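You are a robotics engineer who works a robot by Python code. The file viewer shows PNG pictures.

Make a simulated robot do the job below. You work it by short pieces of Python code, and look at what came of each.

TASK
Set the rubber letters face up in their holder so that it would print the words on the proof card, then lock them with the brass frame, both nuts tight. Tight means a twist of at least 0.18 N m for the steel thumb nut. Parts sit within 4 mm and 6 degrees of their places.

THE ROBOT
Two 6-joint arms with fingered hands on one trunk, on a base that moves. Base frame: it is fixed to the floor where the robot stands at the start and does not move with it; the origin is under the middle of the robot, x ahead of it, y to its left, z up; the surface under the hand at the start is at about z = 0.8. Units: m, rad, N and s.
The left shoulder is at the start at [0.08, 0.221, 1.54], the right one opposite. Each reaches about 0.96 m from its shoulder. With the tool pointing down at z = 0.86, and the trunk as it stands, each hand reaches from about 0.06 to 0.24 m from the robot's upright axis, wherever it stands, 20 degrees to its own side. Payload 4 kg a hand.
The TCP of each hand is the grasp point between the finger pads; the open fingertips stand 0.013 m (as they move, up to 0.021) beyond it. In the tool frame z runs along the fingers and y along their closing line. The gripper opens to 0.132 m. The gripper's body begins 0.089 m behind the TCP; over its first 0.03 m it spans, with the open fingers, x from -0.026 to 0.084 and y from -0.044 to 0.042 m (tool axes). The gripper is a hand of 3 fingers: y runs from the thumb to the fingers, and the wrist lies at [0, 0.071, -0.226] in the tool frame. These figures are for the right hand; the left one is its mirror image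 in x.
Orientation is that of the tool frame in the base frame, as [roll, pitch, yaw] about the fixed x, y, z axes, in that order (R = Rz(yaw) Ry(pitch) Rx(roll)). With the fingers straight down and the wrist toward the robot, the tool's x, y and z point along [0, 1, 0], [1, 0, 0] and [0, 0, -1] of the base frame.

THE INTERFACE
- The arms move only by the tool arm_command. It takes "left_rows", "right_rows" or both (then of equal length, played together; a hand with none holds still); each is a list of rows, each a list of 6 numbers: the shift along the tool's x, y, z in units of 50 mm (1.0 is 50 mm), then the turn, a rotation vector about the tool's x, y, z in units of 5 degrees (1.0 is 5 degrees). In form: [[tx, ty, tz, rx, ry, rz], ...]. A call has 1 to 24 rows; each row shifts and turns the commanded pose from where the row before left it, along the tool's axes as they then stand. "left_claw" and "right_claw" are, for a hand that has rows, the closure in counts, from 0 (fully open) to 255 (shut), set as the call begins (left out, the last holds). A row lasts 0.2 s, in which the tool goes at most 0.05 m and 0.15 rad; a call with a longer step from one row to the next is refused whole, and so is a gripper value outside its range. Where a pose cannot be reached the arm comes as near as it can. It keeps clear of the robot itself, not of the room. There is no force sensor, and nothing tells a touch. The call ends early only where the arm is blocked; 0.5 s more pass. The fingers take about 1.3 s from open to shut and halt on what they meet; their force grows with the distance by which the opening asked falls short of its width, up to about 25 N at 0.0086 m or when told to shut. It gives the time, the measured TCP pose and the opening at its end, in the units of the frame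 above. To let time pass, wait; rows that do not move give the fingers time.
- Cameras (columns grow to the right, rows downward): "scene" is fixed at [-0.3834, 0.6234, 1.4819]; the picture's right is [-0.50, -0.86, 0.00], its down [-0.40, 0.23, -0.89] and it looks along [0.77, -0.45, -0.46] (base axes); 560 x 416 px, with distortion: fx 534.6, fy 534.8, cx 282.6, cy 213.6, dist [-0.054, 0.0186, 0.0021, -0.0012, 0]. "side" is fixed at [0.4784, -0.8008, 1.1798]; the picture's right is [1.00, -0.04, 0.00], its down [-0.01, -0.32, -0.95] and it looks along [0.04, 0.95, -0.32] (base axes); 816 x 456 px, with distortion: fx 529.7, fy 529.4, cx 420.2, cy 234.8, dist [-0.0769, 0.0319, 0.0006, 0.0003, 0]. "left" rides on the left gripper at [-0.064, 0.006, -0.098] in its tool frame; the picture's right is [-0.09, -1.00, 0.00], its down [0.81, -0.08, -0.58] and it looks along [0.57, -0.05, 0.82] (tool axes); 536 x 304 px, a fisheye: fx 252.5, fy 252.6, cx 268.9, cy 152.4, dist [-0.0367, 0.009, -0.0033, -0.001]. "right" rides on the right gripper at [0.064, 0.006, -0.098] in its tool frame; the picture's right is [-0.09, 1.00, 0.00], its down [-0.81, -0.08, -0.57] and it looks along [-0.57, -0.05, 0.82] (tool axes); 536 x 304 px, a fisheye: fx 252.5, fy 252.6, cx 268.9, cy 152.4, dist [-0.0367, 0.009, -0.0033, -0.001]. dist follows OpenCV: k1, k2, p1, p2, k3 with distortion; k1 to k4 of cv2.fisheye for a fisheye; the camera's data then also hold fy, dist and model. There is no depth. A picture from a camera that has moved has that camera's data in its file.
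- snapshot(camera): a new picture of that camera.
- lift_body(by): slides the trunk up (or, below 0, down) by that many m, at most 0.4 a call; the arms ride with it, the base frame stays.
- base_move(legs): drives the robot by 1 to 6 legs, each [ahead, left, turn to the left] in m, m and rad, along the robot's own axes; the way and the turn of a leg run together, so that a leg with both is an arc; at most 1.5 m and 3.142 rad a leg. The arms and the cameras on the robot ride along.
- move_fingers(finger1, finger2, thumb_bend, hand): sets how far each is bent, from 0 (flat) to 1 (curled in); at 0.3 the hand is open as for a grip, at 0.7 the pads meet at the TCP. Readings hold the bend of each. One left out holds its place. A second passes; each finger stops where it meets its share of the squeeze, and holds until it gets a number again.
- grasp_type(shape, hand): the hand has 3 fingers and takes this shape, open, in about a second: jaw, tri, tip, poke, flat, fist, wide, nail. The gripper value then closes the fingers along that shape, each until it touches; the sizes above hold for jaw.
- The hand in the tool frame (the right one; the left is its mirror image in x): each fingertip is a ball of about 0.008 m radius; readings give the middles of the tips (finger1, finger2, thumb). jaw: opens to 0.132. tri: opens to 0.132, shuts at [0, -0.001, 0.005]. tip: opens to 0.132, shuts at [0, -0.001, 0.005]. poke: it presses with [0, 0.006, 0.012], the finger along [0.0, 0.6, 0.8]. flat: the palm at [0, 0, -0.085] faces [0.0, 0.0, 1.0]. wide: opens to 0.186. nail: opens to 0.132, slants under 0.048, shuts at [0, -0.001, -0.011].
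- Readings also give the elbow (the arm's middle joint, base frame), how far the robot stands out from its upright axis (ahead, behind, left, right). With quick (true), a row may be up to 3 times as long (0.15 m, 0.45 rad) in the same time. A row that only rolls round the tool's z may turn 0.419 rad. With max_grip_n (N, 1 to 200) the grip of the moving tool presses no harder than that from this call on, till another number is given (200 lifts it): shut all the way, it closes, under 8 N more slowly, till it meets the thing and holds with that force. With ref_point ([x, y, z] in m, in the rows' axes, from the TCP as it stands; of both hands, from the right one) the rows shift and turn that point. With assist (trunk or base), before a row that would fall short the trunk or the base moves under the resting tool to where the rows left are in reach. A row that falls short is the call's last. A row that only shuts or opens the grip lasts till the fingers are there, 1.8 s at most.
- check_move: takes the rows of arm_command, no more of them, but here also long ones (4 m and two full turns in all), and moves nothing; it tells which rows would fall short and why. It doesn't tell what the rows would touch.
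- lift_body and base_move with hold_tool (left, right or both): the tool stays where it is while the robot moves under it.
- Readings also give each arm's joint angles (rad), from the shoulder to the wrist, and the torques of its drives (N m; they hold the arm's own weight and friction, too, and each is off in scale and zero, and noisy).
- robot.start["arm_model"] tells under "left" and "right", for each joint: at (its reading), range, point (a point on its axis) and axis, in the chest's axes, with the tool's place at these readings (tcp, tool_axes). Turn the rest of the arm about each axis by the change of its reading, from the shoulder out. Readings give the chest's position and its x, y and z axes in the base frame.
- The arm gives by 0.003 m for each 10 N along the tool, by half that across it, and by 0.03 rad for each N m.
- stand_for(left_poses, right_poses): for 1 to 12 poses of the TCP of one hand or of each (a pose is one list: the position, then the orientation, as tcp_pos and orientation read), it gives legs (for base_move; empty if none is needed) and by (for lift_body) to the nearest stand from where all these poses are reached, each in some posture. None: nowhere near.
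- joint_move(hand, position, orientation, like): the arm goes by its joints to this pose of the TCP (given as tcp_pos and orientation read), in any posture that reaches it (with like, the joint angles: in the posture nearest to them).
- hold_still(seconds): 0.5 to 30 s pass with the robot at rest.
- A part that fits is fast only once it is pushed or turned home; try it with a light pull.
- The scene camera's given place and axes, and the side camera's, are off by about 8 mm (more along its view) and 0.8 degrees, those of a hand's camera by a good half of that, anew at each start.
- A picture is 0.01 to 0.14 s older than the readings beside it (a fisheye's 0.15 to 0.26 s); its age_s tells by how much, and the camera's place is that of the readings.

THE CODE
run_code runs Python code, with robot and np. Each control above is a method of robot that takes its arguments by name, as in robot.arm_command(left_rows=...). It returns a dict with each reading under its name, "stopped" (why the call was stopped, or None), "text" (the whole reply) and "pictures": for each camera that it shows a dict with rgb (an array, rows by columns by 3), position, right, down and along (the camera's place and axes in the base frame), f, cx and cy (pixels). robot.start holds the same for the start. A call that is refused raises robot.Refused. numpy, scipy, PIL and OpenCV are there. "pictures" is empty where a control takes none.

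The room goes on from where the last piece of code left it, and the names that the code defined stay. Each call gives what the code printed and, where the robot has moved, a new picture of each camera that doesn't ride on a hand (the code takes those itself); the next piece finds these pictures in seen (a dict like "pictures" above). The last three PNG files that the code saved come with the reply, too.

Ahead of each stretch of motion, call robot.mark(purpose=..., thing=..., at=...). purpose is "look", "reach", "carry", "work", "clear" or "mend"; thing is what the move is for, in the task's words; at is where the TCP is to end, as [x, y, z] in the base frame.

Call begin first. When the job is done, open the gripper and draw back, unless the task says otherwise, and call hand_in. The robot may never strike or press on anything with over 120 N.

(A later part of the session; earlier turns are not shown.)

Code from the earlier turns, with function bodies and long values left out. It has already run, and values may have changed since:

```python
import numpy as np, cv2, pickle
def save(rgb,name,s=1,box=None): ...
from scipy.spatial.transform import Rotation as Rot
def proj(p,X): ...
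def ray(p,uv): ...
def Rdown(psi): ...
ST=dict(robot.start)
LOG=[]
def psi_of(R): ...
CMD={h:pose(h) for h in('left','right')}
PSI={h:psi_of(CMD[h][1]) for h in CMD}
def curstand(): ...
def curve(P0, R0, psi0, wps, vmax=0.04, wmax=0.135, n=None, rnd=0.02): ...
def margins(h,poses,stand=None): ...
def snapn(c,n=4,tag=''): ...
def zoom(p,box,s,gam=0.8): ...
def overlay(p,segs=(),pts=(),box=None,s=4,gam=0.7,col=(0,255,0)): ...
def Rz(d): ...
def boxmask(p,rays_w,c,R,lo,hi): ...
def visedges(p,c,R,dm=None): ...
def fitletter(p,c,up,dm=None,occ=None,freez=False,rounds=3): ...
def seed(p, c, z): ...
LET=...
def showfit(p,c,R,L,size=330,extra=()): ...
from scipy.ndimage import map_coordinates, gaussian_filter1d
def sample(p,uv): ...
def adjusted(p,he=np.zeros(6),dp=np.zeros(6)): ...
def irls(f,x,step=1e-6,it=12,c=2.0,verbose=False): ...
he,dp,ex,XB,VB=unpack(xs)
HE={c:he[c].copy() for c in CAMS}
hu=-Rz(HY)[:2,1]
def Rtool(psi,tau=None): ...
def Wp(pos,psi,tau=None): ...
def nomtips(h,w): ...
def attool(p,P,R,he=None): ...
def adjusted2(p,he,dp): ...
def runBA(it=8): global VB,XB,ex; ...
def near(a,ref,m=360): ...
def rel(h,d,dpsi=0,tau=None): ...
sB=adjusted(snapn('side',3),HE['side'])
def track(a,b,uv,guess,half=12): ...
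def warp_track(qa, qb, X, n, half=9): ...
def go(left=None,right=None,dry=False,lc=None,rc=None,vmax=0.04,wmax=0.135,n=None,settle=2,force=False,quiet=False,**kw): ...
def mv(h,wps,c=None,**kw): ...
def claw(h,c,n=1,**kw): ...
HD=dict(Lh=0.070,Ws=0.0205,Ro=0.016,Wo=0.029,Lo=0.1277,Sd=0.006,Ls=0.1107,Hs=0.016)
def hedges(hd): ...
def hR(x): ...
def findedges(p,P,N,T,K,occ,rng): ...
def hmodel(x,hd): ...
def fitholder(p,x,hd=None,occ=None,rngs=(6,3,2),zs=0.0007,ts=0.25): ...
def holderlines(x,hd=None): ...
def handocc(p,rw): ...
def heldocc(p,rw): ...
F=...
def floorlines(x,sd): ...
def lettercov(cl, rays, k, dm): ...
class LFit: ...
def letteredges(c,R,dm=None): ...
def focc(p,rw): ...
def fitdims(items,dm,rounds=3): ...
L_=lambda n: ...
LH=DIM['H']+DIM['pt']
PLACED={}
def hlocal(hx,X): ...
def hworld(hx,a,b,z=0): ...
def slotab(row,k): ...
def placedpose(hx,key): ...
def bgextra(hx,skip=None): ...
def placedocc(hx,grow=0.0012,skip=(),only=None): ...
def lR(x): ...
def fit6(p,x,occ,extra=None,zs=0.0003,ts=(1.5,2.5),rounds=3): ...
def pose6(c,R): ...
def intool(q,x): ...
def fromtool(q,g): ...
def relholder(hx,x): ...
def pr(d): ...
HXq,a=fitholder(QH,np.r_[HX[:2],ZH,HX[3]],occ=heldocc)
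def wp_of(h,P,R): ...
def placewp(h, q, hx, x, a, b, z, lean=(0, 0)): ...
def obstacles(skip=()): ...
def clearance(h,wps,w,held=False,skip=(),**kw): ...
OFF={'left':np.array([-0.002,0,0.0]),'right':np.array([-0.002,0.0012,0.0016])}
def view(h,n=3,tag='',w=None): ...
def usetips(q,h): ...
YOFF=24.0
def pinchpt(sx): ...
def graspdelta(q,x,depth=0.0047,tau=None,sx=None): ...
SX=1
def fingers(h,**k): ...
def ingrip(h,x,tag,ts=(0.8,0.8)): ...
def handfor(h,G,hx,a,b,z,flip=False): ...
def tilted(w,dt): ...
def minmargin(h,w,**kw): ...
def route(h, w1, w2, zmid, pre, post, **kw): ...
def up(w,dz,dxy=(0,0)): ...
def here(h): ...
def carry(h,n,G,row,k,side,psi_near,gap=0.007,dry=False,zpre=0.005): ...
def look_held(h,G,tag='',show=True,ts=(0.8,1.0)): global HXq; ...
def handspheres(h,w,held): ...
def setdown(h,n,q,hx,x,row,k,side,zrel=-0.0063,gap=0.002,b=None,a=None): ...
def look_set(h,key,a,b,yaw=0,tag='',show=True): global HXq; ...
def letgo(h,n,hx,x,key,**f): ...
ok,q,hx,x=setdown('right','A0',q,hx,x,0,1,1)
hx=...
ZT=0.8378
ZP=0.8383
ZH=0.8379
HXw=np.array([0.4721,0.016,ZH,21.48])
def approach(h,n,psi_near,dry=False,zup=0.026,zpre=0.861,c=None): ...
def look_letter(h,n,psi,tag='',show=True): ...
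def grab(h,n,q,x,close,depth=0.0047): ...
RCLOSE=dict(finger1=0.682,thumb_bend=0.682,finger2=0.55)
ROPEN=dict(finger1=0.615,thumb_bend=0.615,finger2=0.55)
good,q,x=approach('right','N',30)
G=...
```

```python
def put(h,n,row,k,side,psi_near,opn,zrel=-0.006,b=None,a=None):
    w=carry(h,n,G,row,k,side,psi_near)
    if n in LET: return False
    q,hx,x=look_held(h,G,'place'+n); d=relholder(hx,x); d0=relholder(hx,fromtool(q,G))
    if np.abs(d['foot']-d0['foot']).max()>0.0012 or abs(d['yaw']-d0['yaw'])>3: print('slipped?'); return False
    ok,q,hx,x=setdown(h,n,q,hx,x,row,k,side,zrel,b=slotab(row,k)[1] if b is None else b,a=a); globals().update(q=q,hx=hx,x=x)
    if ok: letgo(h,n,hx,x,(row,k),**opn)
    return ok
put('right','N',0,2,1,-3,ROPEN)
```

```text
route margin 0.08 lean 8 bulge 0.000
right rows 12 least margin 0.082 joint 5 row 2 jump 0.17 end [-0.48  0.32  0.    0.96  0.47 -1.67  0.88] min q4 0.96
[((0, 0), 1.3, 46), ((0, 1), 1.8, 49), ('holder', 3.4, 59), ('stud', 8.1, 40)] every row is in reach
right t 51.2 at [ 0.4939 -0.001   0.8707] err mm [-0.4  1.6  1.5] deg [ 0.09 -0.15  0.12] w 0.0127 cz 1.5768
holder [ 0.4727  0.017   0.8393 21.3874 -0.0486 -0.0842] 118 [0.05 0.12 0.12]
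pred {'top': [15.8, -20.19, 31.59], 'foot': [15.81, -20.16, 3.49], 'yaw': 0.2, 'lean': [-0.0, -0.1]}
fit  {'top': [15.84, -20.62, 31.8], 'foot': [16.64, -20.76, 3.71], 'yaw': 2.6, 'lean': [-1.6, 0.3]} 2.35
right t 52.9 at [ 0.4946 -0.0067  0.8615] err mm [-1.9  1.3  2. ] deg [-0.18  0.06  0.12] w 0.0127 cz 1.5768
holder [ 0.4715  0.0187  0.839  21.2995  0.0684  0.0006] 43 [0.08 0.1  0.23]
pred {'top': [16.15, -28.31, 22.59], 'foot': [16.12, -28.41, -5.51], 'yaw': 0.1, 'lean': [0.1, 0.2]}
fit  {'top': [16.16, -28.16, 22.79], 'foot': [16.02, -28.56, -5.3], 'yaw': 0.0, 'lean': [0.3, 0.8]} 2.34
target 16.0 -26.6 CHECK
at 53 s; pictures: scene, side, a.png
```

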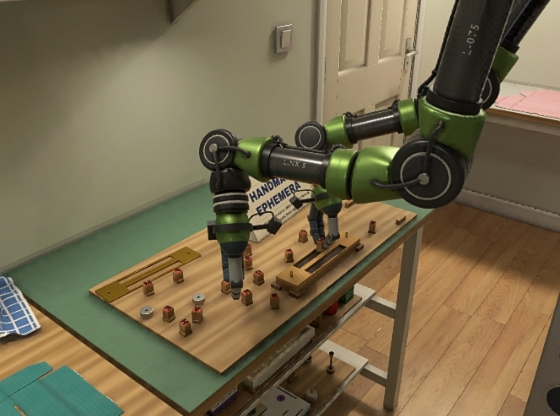

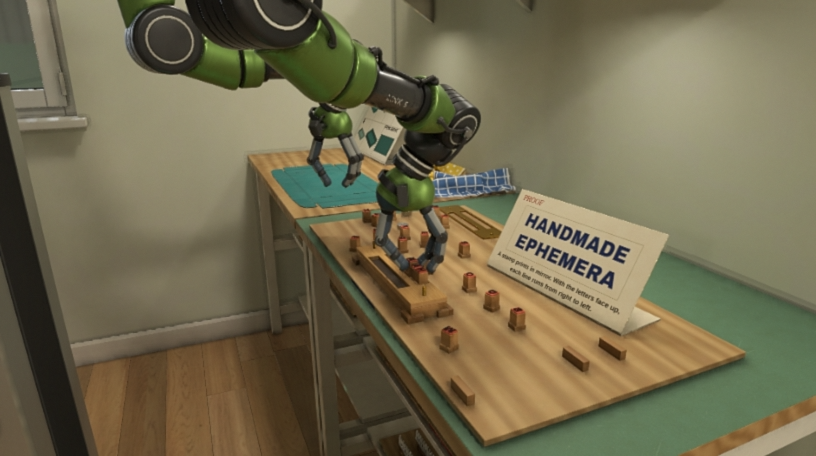

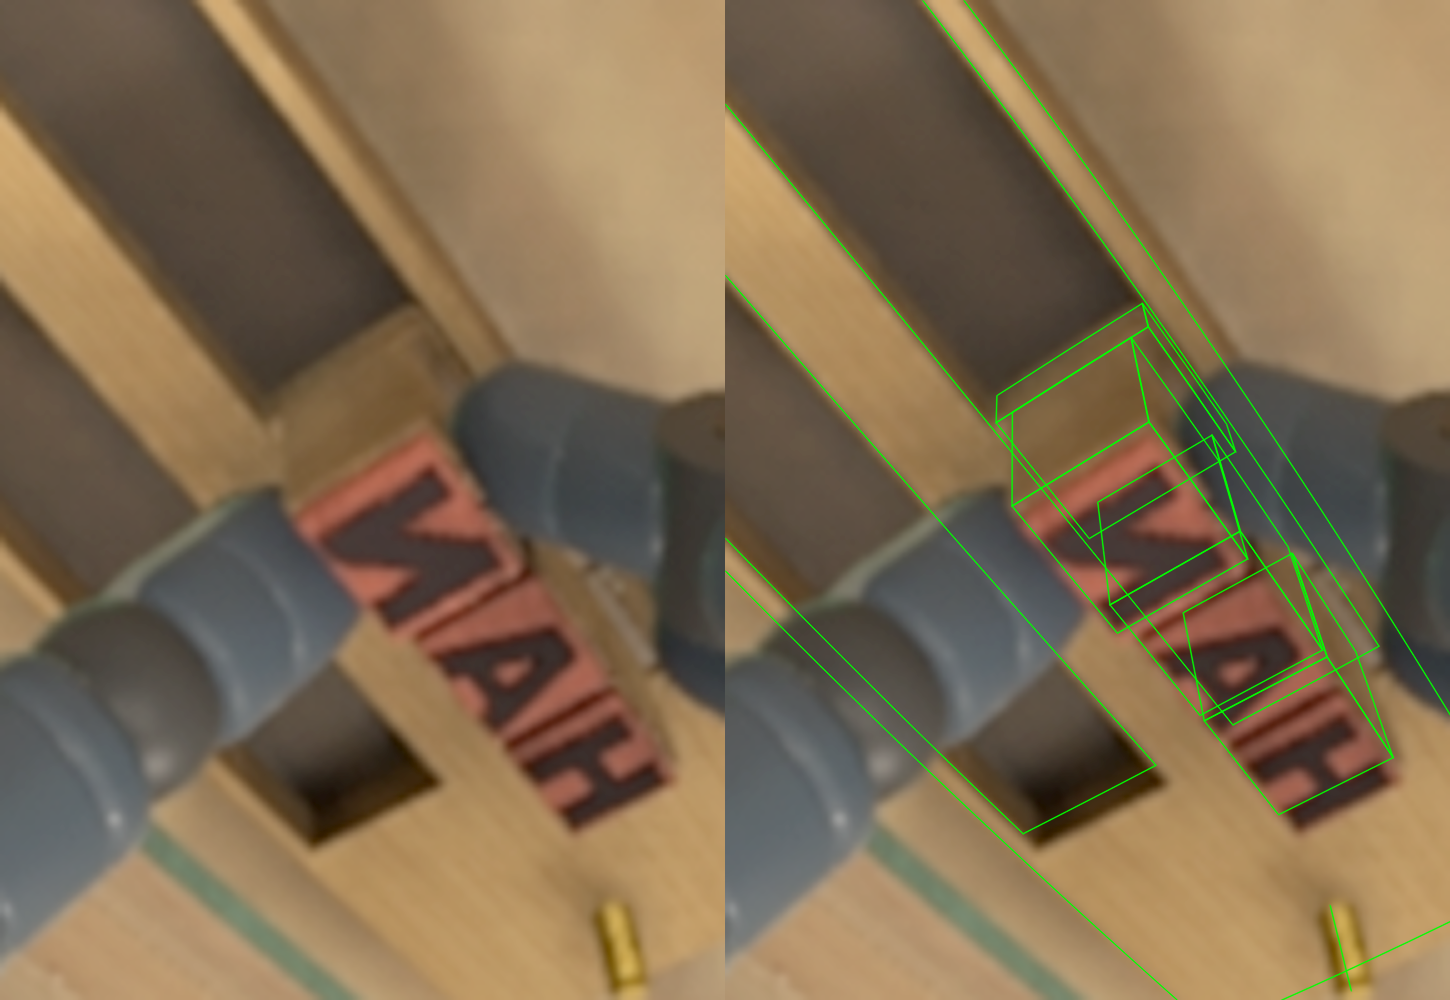

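```python
def findedges(p,P,N,T,K,occ,rng):
    u=proj(p,P); t=proj(p,P+T*1e-4)-u; t/=np.linalg.norm(t,axis=1)[:,None]; n=np.c_[-t[:,1],t[:,0]]
    n*=np.sign(((proj(p,P+N*1e-4)-u)*n).sum(1))[:,None]
    H,W=p['rgb'].shape[:2]; ok=(u[:,0]>4)&(u[:,0]<W-5)&(u[:,1]>3)&(u[:,1]<H-4)
    v=P-p['position']; v/=np.linalg.norm(v,axis=1)[:,None]
    if p['model']=='fisheye': ok&=v@p['along']>0.5
    if occ is not None: ok&=~occ(p,v)
    s=np.arange(-rng-1.5,rng+1.51,0.1)
    I=sum(sample(p,u[:,None]+s[None,:,None]*n[:,None]+k*t[:,None]) for k in(-1.5,-.75,0,.75,1.5))/5
    Y=I[...,0]*0.6+I[...,1]*0.6-I[...,2]*0.3; g=gaussian_filter1d(Y,6,axis=1,order=1)*10
    g=np.where((K=='o')[:,None],np.abs(g),g); gm=g[:,15:-15].max(1)
    pk=np.zeros_like(g,bool); pk[:,15:-15]=(g[:,15:-15]>=g[:,14:-16])&(g[:,15:-15]>g[:,16:-14])&(g[:,15:-15]>np.where(K=='o',0.999,0.5)[:,None]*gm[:,None])
    k=len(s)-1-pk[:,::-1].argmax(1); gk=g[np.arange(len(k)),k]; ok&=pk.any(1)&(gk>np.where(K=='o',4,8))
    return u+s[k][:,None]*n,n,ok,np.clip(gk/25,0.3,1)
def fitholder(p,x,hd=None,occ=None,rngs=(6,3,2),zs=0.0007,ts=0.25):
    hd=hd or HD; x=np.r_[x[:4],0,0].astype(float); x0=x.copy()
    for rng in rngs:
        U,n,ok,w=findedges(p,*hmodel(x,hd),occ,rng)
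        f=lambda y:np.r_[(((proj(p,hmodel(y,hd)[0])-U)*n).sum(1)*w)[ok]/0.3,(y[2]-x0[2])/zs*2,y[4]/ts*2,y[5]/ts*2,(y[:2]-x0[:2])/0.002,(y[3]-x0[3])/0.3]
        x,r,C=irls(f,x,[1e-6]*3+[1e-3]*3,it=6,c=1.0)
    return x,dict(U=U,n=n,ok=ok,w=w,rms=np.sqrt(np.median(r**2))*0.3,sd=np.sqrt(np.diag(C)))
for tag in('placeA0','inA0','setA0','placeN','inN'):
    p=[p for p in LOG if p['tag']==tag][-1]['view']; x1=fromtool(p,G)
    held=lambda p,rw:handocc(p,rw)|boxmask(p,rw,x1[:3],lR(x1),(-0.0112,-0.0105,-0.030),(0.0112,0.0105,0.002))|placedocc(HXw,0.002)(p,rw)
    hx_,a=fitholder(p,HXw+[0,0,0.0005,0],occ=held,rngs=(7,4,2)); print(tag,hx_.round(4),a['ok'].sum(),pr(relholder(hx_,x1)))
save(overlay(p,holderlines(hx_),[p['position']+ray(p,u)*0.1 for u in a['U'][a['ok']]],(150,0,400,260),4),'c.png')
```

```text
placeA0 [ 0.4725  0.0151  0.8376 21.4861  0.1161 -0.0039] 110 {'top': [15.78, -35.87, 32.17], 'foot': [15.27, -35.47, 4.08], 'yaw': -0.3, 'lean': [1.0, -0.8]}
inA0 [ 0.4719  0.016   0.8385 21.5245  0.2501 -0.0125] 100 {'top': [16.19, -45.26, 19.9], 'foot': [15.73, -44.91, -8.19], 'yaw': -0.2, 'lean': [1.0, -0.7]}
setA0 [ 0.472   0.0162  0.8385 21.5293  0.1813 -0.0103] 108 {'top': [16.17, -45.53, 19.88], 'foot': [15.7, -45.15, -8.21], 'yaw': -0.2, 'lean': [1.0, -0.8]}
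placeN [ 0.4727  0.0172  0.8393 21.4092 -0.0608 -0.0796] 124 {'top': [15.77, -20.32, 31.52], 'foot': [15.77, -20.28, 3.42], 'yaw': 0.1, 'lean': [-0.0, -0.1]}
inN [ 0.4724  0.0182  0.8417 21.3961 -0.1153 -1.799 ] 126 {'top': [15.97, -27.2, 19.09], 'foot': [14.26, -27.0, -8.96], 'yaw': -2.5, 'lean': [3.5, -0.4]}
at 53 s; pictures: c.png
```

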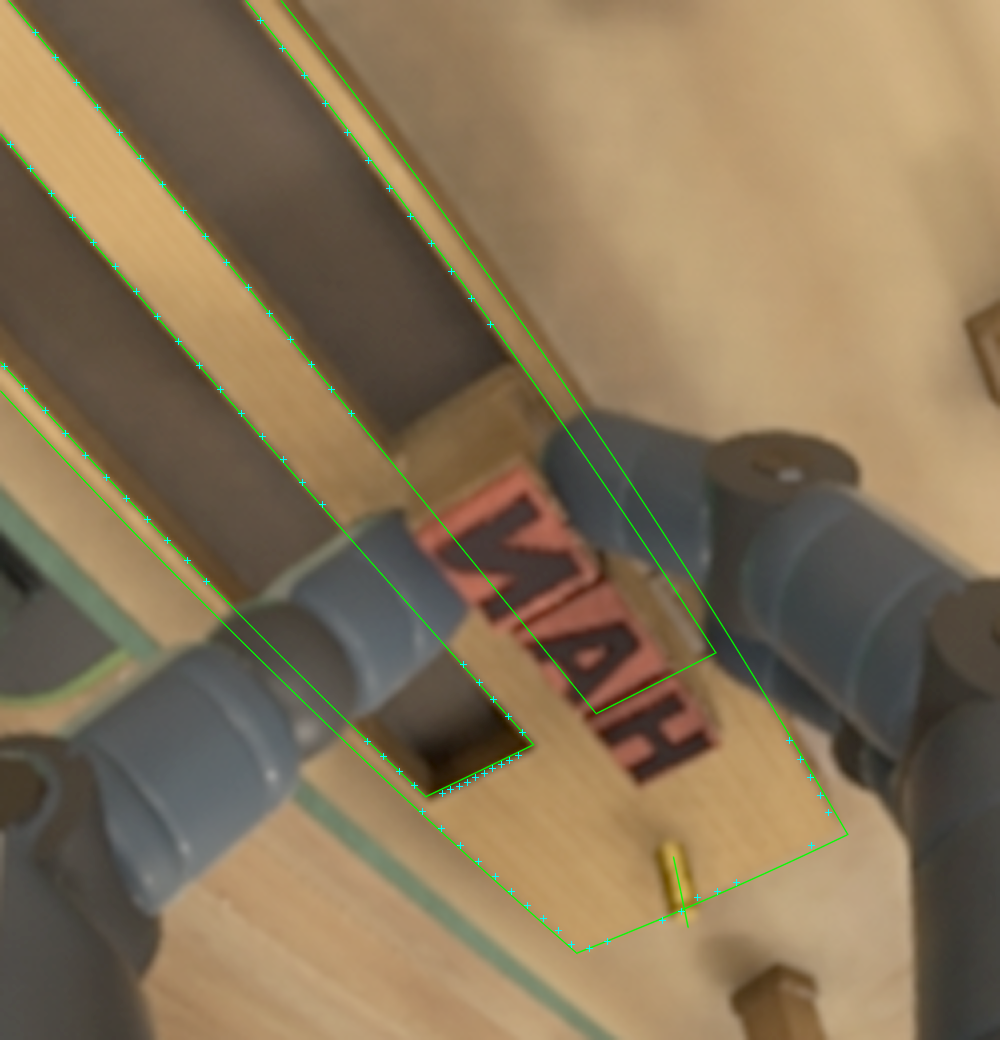

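```python
qinN=p
s1=adjusted(snapn('side',4),HE['side']); s0=sB
save(np.vstack([zoom(s0,(340,230,480,335),7),zoom(s1,(340,230,480,335),7)]),'a.png')
for uv in[(415,305),(445,292),(405,300),(360,250),(385,278),(425,292)]:
    try: print(uv,track(s0,s1,np.array(uv),np.zeros(2),7))
    except Exception as ex_: print(uv,'x')
for n,u in(('O',21),('M1',-140)):
    print(n,fitletter(qinN,seed(qinN,LET[n],ZP),u,occ=focc)[0].round(4),np.round(LET[n],4))
q_=view('right',3,'inN2'); print(np.abs(q_['avg']-qinN['avg']).mean())
save(zoom(q_,(0,0,536,304),2.7),'b.png')
pN=[p for p in LOG if p['tag']=='placeN'][-1]['view']; save(zoom(pN,(0,0,536,304),2.7),'c.png')
```

```text
(415, 305) (array([2.47631836, 0.73300171]), 0.8969956246270715)
(445, 292) (array([0.09240723, 0.49017334]), 0.8235661025583176)
(405, 300) (array([-1.15097046, -1.11166382]), 0.987748635976501)
(360, 250) (array([0.33886719, 0.54919434]), 0.9551470265873966)
(385, 278) (array([1.07067871, 1.0100708 ]), 0.9847141828660854)
(425, 292) (array([-0.43988037, -0.13146973]), 0.8093438838198431)
O [ 0.5913 -0.0113  0.8383 21.117 ] [ 0.5904 -0.0106 22.    ]
M1 [   0.5404   -0.1947    0.8383 -138.8499] [   0.5396   -0.1916 -140.    ]
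6.111297
at 53 s; pictures: a.png, b.png, c.png
```

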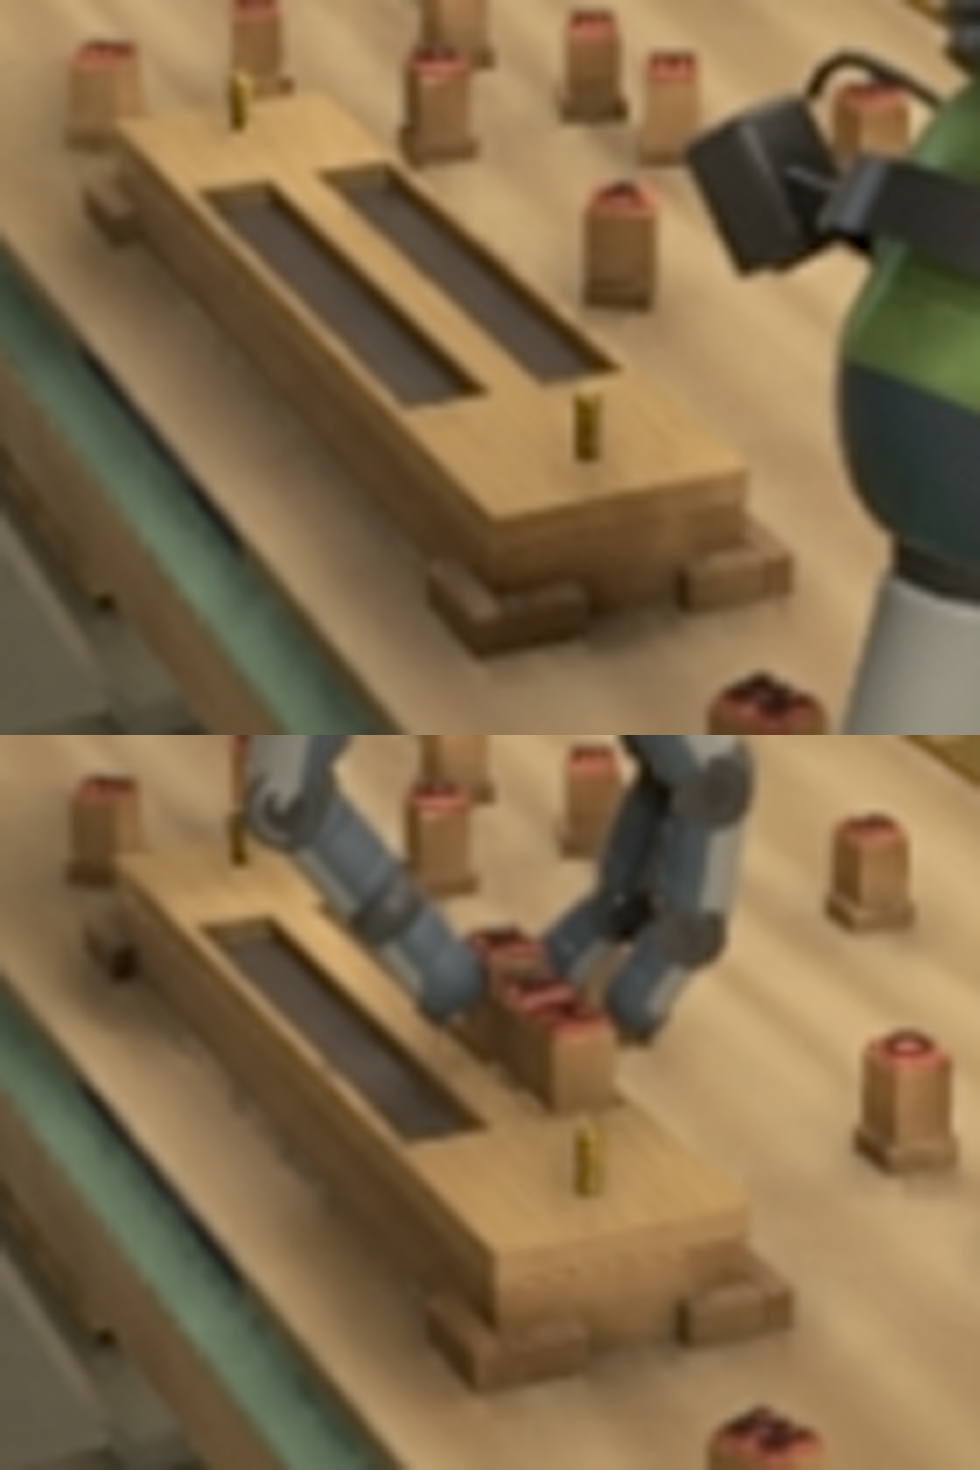

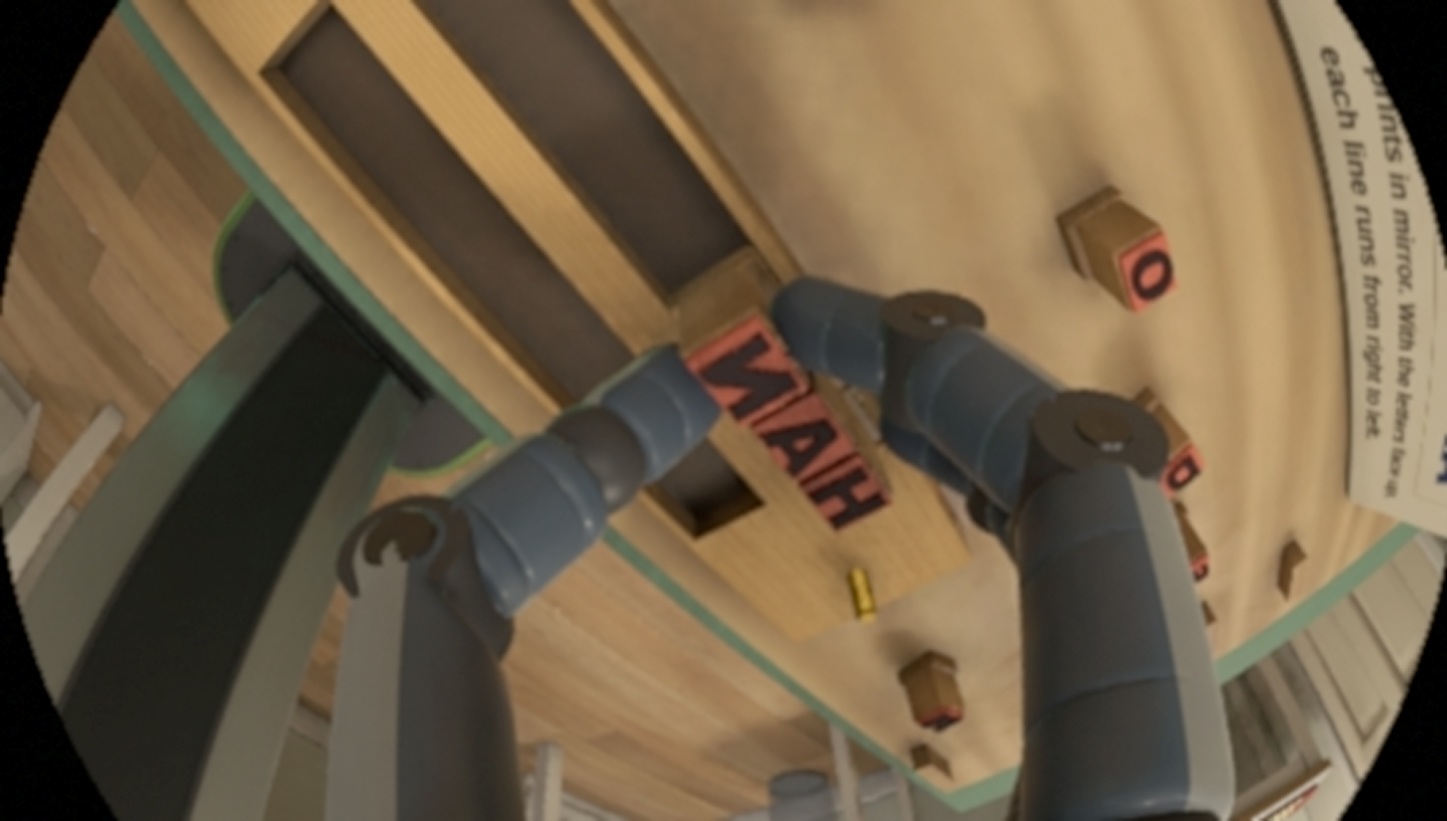

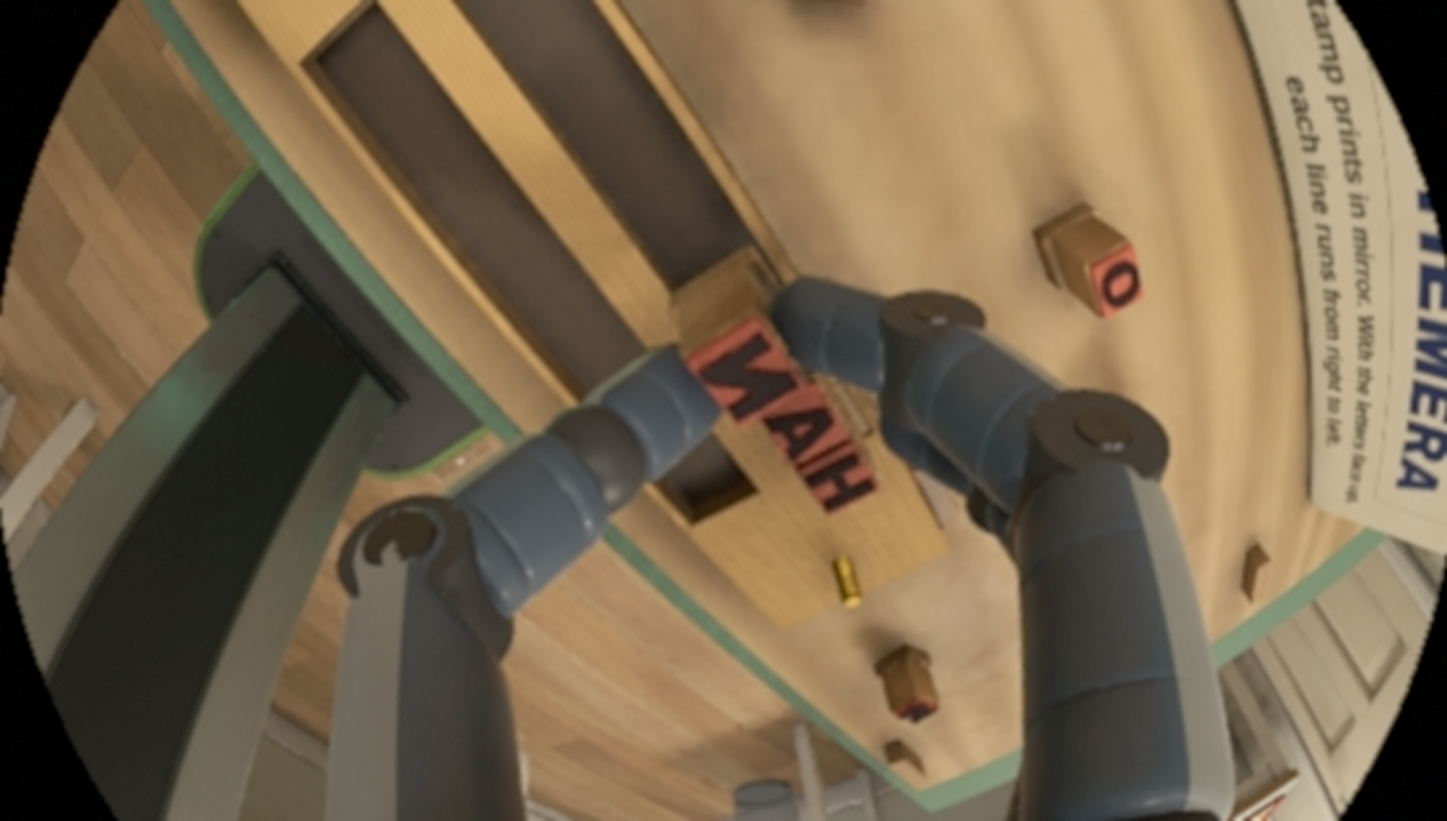

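```python
def coarse(p,x,occ,hd):
    P,N,T,K=hmodel(x,hd); s=K=='s'; P,N,T=P[s],N[s],T[s]
    u=proj(p,P); H,W=p['rgb'].shape[:2]; v=P-p['position']; v/=np.linalg.norm(v,axis=1)[:,None]
    ok=(u[:,0]>8)&(u[:,0]<W-8)&(u[:,1]>6)&(u[:,1]<H-6)&(v@p['along']>0.55)
    if occ is not None: ok&=~occ(p,v)
    P,N,T,u=P[ok],N[ok],T[ok],u[ok]; t=proj(p,P+T*1e-4)-u; t/=np.linalg.norm(t,axis=1)[:,None]; n=np.c_[-t[:,1],t[:,0]]
    n*=np.sign(((proj(p,P+N*1e-4)-u)*n).sum(1))[:,None]
    ss=np.arange(-16,16.01,0.25); I=sample(p,u[:,None]+ss[None,:,None]*n[:,None]); Y=np.log(I[...,0]+I[...,1]+150)
    g=gaussian_filter1d(I[...,0]*0.6+I[...,1]*0.6-I[...,2]*0.3,4,axis=1,order=1)
    J=np.stack([((proj(p,P+e*1e-4)-u)*n).sum(1)/1e-4 for e in np.eye(3)],1)
    Dg=np.stack(np.meshgrid(np.arange(-4,4.1,.25),np.arange(-4,4.1,.25),np.arange(-2,2.1,.25)),-1).reshape(-1,3)*1e-3
    k=np.clip(np.round((Dg@J.T+16)*4).astype(int),0,len(ss)-1); sc=g[np.arange(len(P))[None],k].sum(1)
    sc=sc/sc.max()-0.004*(Dg[:,0]**2+Dg[:,1]**2+4*Dg[:,2]**2)*1e6/4
    y=x.copy(); y[:3]+=Dg[sc.argmax()]; return y
def fitholder(p,x,hd=None,occ=None,rngs=(2,1.5),zs=0.0008,ts=0.2):
    hd=hd or HD; x=np.r_[x[:4],0,0].astype(float); x0=x.copy(); x=coarse(p,x,occ,hd)
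    for rng in (2,1.5):
        U,n,ok,w=findedges(p,*hmodel(x,hd),occ,rng)
        f=lambda y:np.r_[(((proj(p,hmodel(y,hd)[0])-U)*n).sum(1)*w)[ok]/0.3,np.repeat(np.r_[(y[2]-x0[2])/zs,y[4]/ts,y[5]/ts,(y[:2]-x0[:2])/0.003,(y[3]-x0[3])/0.3]/3,36)]
        x,r,C=irls(f,x,[1e-6]*3+[1e-3]*3,it=6,c=1.0)
    return x,dict(U=U,n=n,ok=ok,w=w,rms=np.sqrt(np.median(r[:ok.sum()]**2))*0.3,sd=np.sqrt(np.diag(C)))
for tag in('placeA0','inA0','setA0','placeN','inN','inN2'):
    p=[p for p in LOG if p['tag']==tag][-1]['view']; x1=fromtool(p,G)
    held=lambda p,rw:handocc(p,rw)|boxmask(p,rw,x1[:3],lR(x1),(-0.0112,-0.0105,-0.030),(0.0112,0.0105,0.002))|placedocc(HXw,0.002)(p,rw)
    hx_,a=fitholder(p,HXw+[0,0,0.0005,0],occ=held); print(tag,hx_.round(4),a['ok'].sum(),round(a['rms'],2),pr(relholder(hx_,x1)))
save(overlay(p,holderlines(hx_),[p['position']+ray(p,u)*0.1 for u in a['U'][a['ok']]],(60,0,400,260),4),'c.png')
```

```text
placeA0 [ 0.4725  0.0152  0.8377 21.5035  0.0405 -0.0202] 110 0.08 {'top': [15.76, -36.04, 32.03], 'foot': [15.23, -35.61, 3.94], 'yaw': -0.3, 'lean': [1.1, -0.9]}
inA0 [ 0.4718  0.0161  0.8385 21.5796  0.0781 -0.0021] 99 0.09 {'top': [16.16, -45.47, 19.79], 'foot': [15.7, -45.03, -8.3], 'yaw': -0.3, 'lean': [0.9, -0.9]}
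setA0 [ 0.4719  0.0163  0.8385 21.5676  0.0856 -0.0035] 108 0.1 {'top': [16.14, -45.67, 19.81], 'foot': [15.68, -45.24, -8.28], 'yaw': -0.3, 'lean': [0.9, -0.9]}
placeN [ 0.4718  0.0192  0.839  21.3848 -0.0076 -0.0082] 114 0.07 {'top': [15.84, -22.49, 31.91], 'foot': [15.88, -22.47, 3.81], 'yaw': 0.2, 'lean': [-0.1, -0.0]}
inN [ 0.4726  0.016   0.8399 21.3611 -0.0215 -0.0129] 129 0.1 {'top': [16.01, -25.0, 21.5], 'foot': [15.17, -24.85, -6.59], 'yaw': -2.4, 'lean': [1.7, -0.3]}
inN2 [ 0.4726  0.016   0.8399 21.3938 -0.055  -0.0061] 123 0.08 {'top': [15.98, -25.05, 21.48], 'foot': [15.15, -24.88, -6.6], 'yaw': -2.4, 'lean': [1.7, -0.3]}
at 53 s; pictures: c.png
```

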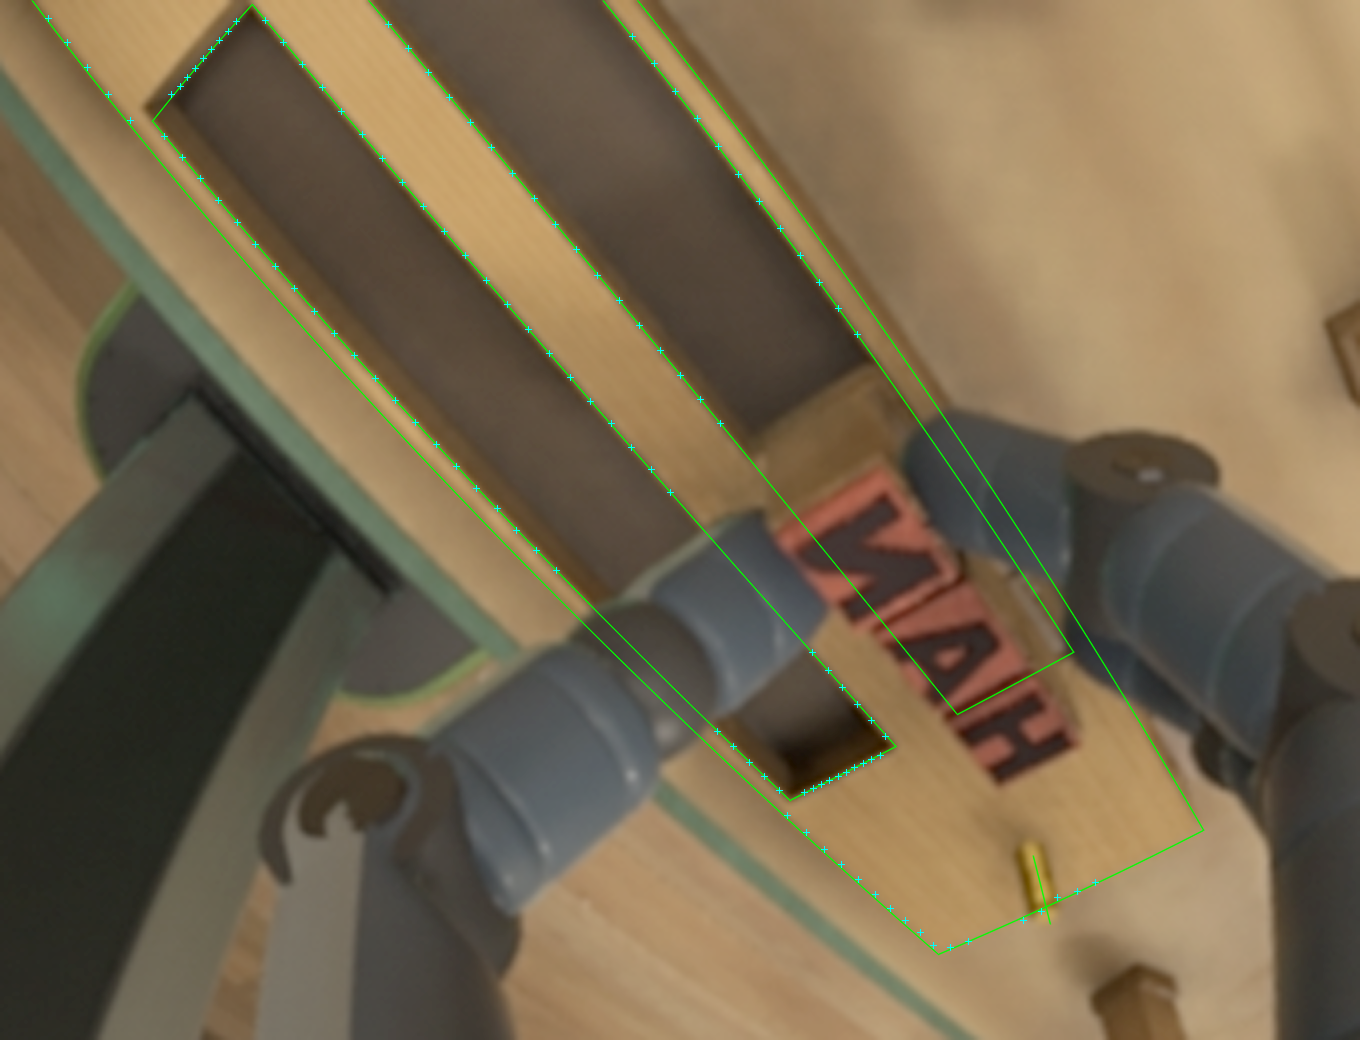

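```python
def rect(p,hx,z=0,a=(-0.036,0.036),b=(-0.135,0.135),res=0.0002,tick=0.01):
    A,B=np.meshgrid(np.arange(a[1],a[0],-res),np.arange(b[1],b[0],-res),indexing='ij')
    X=np.stack([A,B,np.full_like(A,z)],-1)@hR(hx).T+hx[:3]; uv=proj(p,X).astype(np.float32)
    im=cv2.remap(p['rgb'],uv[...,0],uv[...,1],cv2.INTER_CUBIC); im=(255*(im/255.)**0.75).astype(np.uint8)
    for t in np.arange(np.ceil(b[0]/tick)*tick,b[1],tick):
        c=int(round((b[1]-t)/res)); cv2.line(im,(c,0),(c,8),(0,255,255),1); cv2.putText(im,'%d'%round(t*1000),(c-10,20),0,0.35,(0,255,255),1)
    return im
def prof(p,hx,a0,bs,z=0):
    X=np.stack([np.stack([np.full_like(bs,a0+da),bs,np.full_like(bs,z)],-1) for da in np.linspace(-.005,.005,9)])@hR(hx).T+hx[:3]
    I=sample(p,proj(p,X)).mean(0); return I[:,0]*0.6+I[:,1]*0.6-I[:,2]*0.3
def peaks(bs,Y,sg):
    g=sg*gaussian_filter1d(Y,2,order=1)*10; k=[i for i in range(1,len(g)-1) if g[i]>g[i-1] and g[i]>=g[i+1] and abs(g[i])>6]
    return [(round(bs[i]*1000,1),int(g[i])) for i in k]
ims=[]
for tag in('placeN','inN2','setA0'):
    p=[p for p in LOG if p['tag']==tag][-1]['view']; x1=fromtool(p,G)
    held=lambda p,rw:handocc(p,rw)|boxmask(p,rw,x1[:3],lR(x1),(-0.0112,-0.0105,-0.030),(0.0112,0.0105,0.002))|placedocc(HXw,0.002)(p,rw)
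    hx_,a=fitholder(p,HXw+[0,0,0.0005,0],occ=held); ims.append(rect(p,hx_))
    bs=np.arange(0.06,0.08,0.0001); print(tag,hx_[:3],'left',peaks(bs,prof(p,hx_,-0.016,bs),1),'right',peaks(-bs,prof(p,hx_,-0.016,-bs),1))
for v,i in(('PL2',2),('PL1',1),('QL3',4)):
    p=VB[v]; hx_=F[i][0]; bs=np.arange(0.06,0.08,0.0001)
    print(v,'left',peaks(bs,prof(p,hx_,0.016,bs),1),'right',peaks(-bs,prof(p,hx_,0.016,-bs),1))
ims.append(rect(VB['PL2'],F[2][0]))
save(np.vstack(ims),'a.png')
```

```text
placeN [0.47175794 0.01916488 0.8389959 ] left [(np.float64(69.1), 30), (np.float64(71.2), 61)] right [(np.float64(-73.8), 41)]
inN2 [0.47261776 0.01604446 0.83985401] left [(np.float64(71.2), 27), (np.float64(73.8), 54)] right [(np.float64(-71.2), 40)]
setA0 [0.47191506 0.01633634 0.83848356] left [(np.float64(78.7), 6)] right [(np.float64(-66.5), 9), (np.float64(-71.2), 42)]
PL2 left [(np.float64(71.4), 63)] right [(np.float64(-65.5), 7), (np.float64(-75.1), 31)]
PL1 left [(np.float64(71.0), 42)] right []
QL3 left [(np.float64(71.1), 68)] right [(np.float64(-77.0), 24), (np.float64(-77.6), 24), (np.float64(-78.1), 25), (np.float64(-78.6), 25), (np.float64(-79.1), 24)]
at 53 s; pictures: a.png
```

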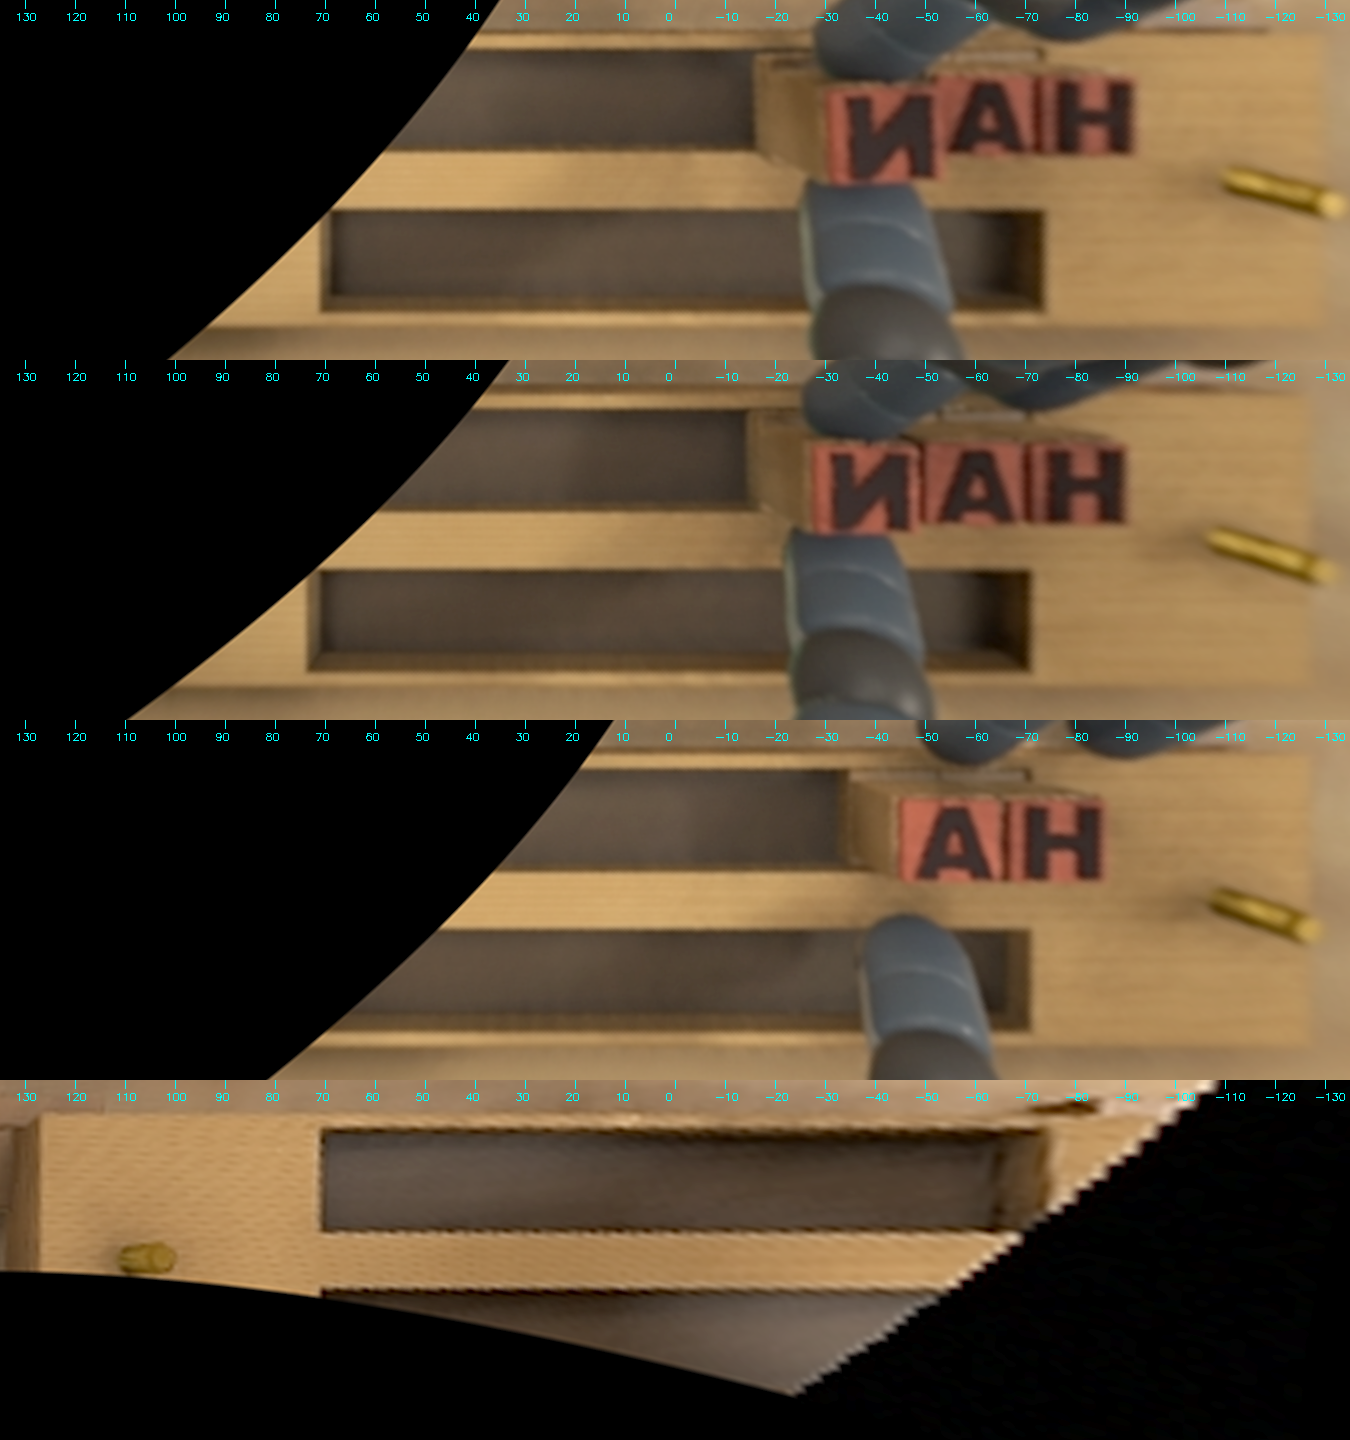

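```python
HD.update(Lh=0.0726,Lo=0.1285,Ls=0.1104); PITCH=0.018
HXw=np.array([0.4717,0.0175,0.8382,21.45]); ZH=0.8382; ZP=0.8385; ZT=0.838
for k_ in PLACED: a_,b_,y_=PLACED[k_]; PLACED[k_]=(a_,b_-0.00145,y_)
def carry(h,n,G,row,k,side,psi_near,gap=0.006,dry=False,zpre=0.005):
    a,b=slotab(row,k); flip=abs(near(psi_near-21.4,0))>90
    P,R=handfor(h,G,HXw,a,b+side*gap,zpre,flip); psi=near(psi_of(R),psi_near); wf=(P,psi,Rot.from_matrix(Rdown(psi).T@R).as_rotvec())
    w=route(h,up(here(h),0.037),up(wf,0.029,-hu*side*0.003),0.893,[],[wf])
    cl=clearance(h,w,0.009,True,skip=(n,)); t=mv(h,w,dry=True); print(cl,t)
    if dry or 'fall short' in t or cl[0][1]<2: return w
    robot.mark(purpose='carry',thing='rubber letter %s to its place in the %s slot'%(n[0],'far' if row==0 else 'near'),at=P.round(4).tolist())
    mv(h,w,settle=3); LET.pop(n,None); return w
def look_held(h,G,tag='',show=True,ts=(0.6,0.6)):
    global HXq
    q=usetips(view(h,3,tag),h); x1=fromtool(q,G)
    held=lambda p,rw:handocc(p,rw)|boxmask(p,rw,x1[:3],lR(x1),(-0.0112,-0.0105,-0.030),(0.0112,0.0105,0.002))|placedocc(HXw,0.002)(p,rw)
    hx,a=fitholder(q,HXw,occ=held)
    x,e,L=fit6(q,x1,lambda p,rw:focc(p,rw)|(placedocc(hx,0.0008)(p,rw)&~boxmask(p,rw,x1[:3],lR(x1),(-0.0073,-0.0086,-0.028),(0.0073,0.0086,0))),bgextra(hx),ts=ts); HXq=hx
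    print('holder',hx.round(4),a['ok'].sum(),round(a['rms'],2)); print('pred',pr(relholder(hx,x1))); print('fit ',pr(relholder(hx,x)),round(e,2))
    ed=visedges(q,x[:3],lR(x))+holderlines(hx)+[V for key in PLACED for V in visedges(q,*placedpose(hx,key))[:3]]
    if show: save(np.hstack([overlay(q,[],[],(195,30,340,230),5,0.7),overlay(q,ed,[],(195,30,340,230),5,0.7)]),'a.png')
    return q,hx,x
q,hx,x=look_held('right',G,'inN3'); d=relholder(hx,x)
if abs(d['foot'][1]+0.027)<0.0015: letgo('right','N',hx,x,(0,2),**ROPEN)
```

```text
holder [ 0.4721  0.0171  0.8397 21.3422  0.0185  0.0139] 127 0.1
pred {'top': [16.06, -26.2, 21.67], 'foot': [15.24, -26.07, -6.42], 'yaw': -2.4, 'lean': [1.7, -0.3]}
fit  {'top': [16.22, -26.62, 21.81], 'foot': [15.66, -26.9, -6.28], 'yaw': 0.2, 'lean': [1.2, 0.6]} 2.31
fingers t 54.1 [[0.0125, 0.0222, 0.0048], [-0.0119, 0.0324, 0.0059], [0.0001, -0.023, 0.0041]] [0.62, 0.55, 0.61] None
set (0, 2) {'top': [16.4, -27.05, 21.19], 'foot': [16.31, -27.23, -6.91], 'yaw': 0.1, 'lean': [0.2, 0.4]} 2.34
at 54 s; pictures: scene, side, a.png, b.png
```

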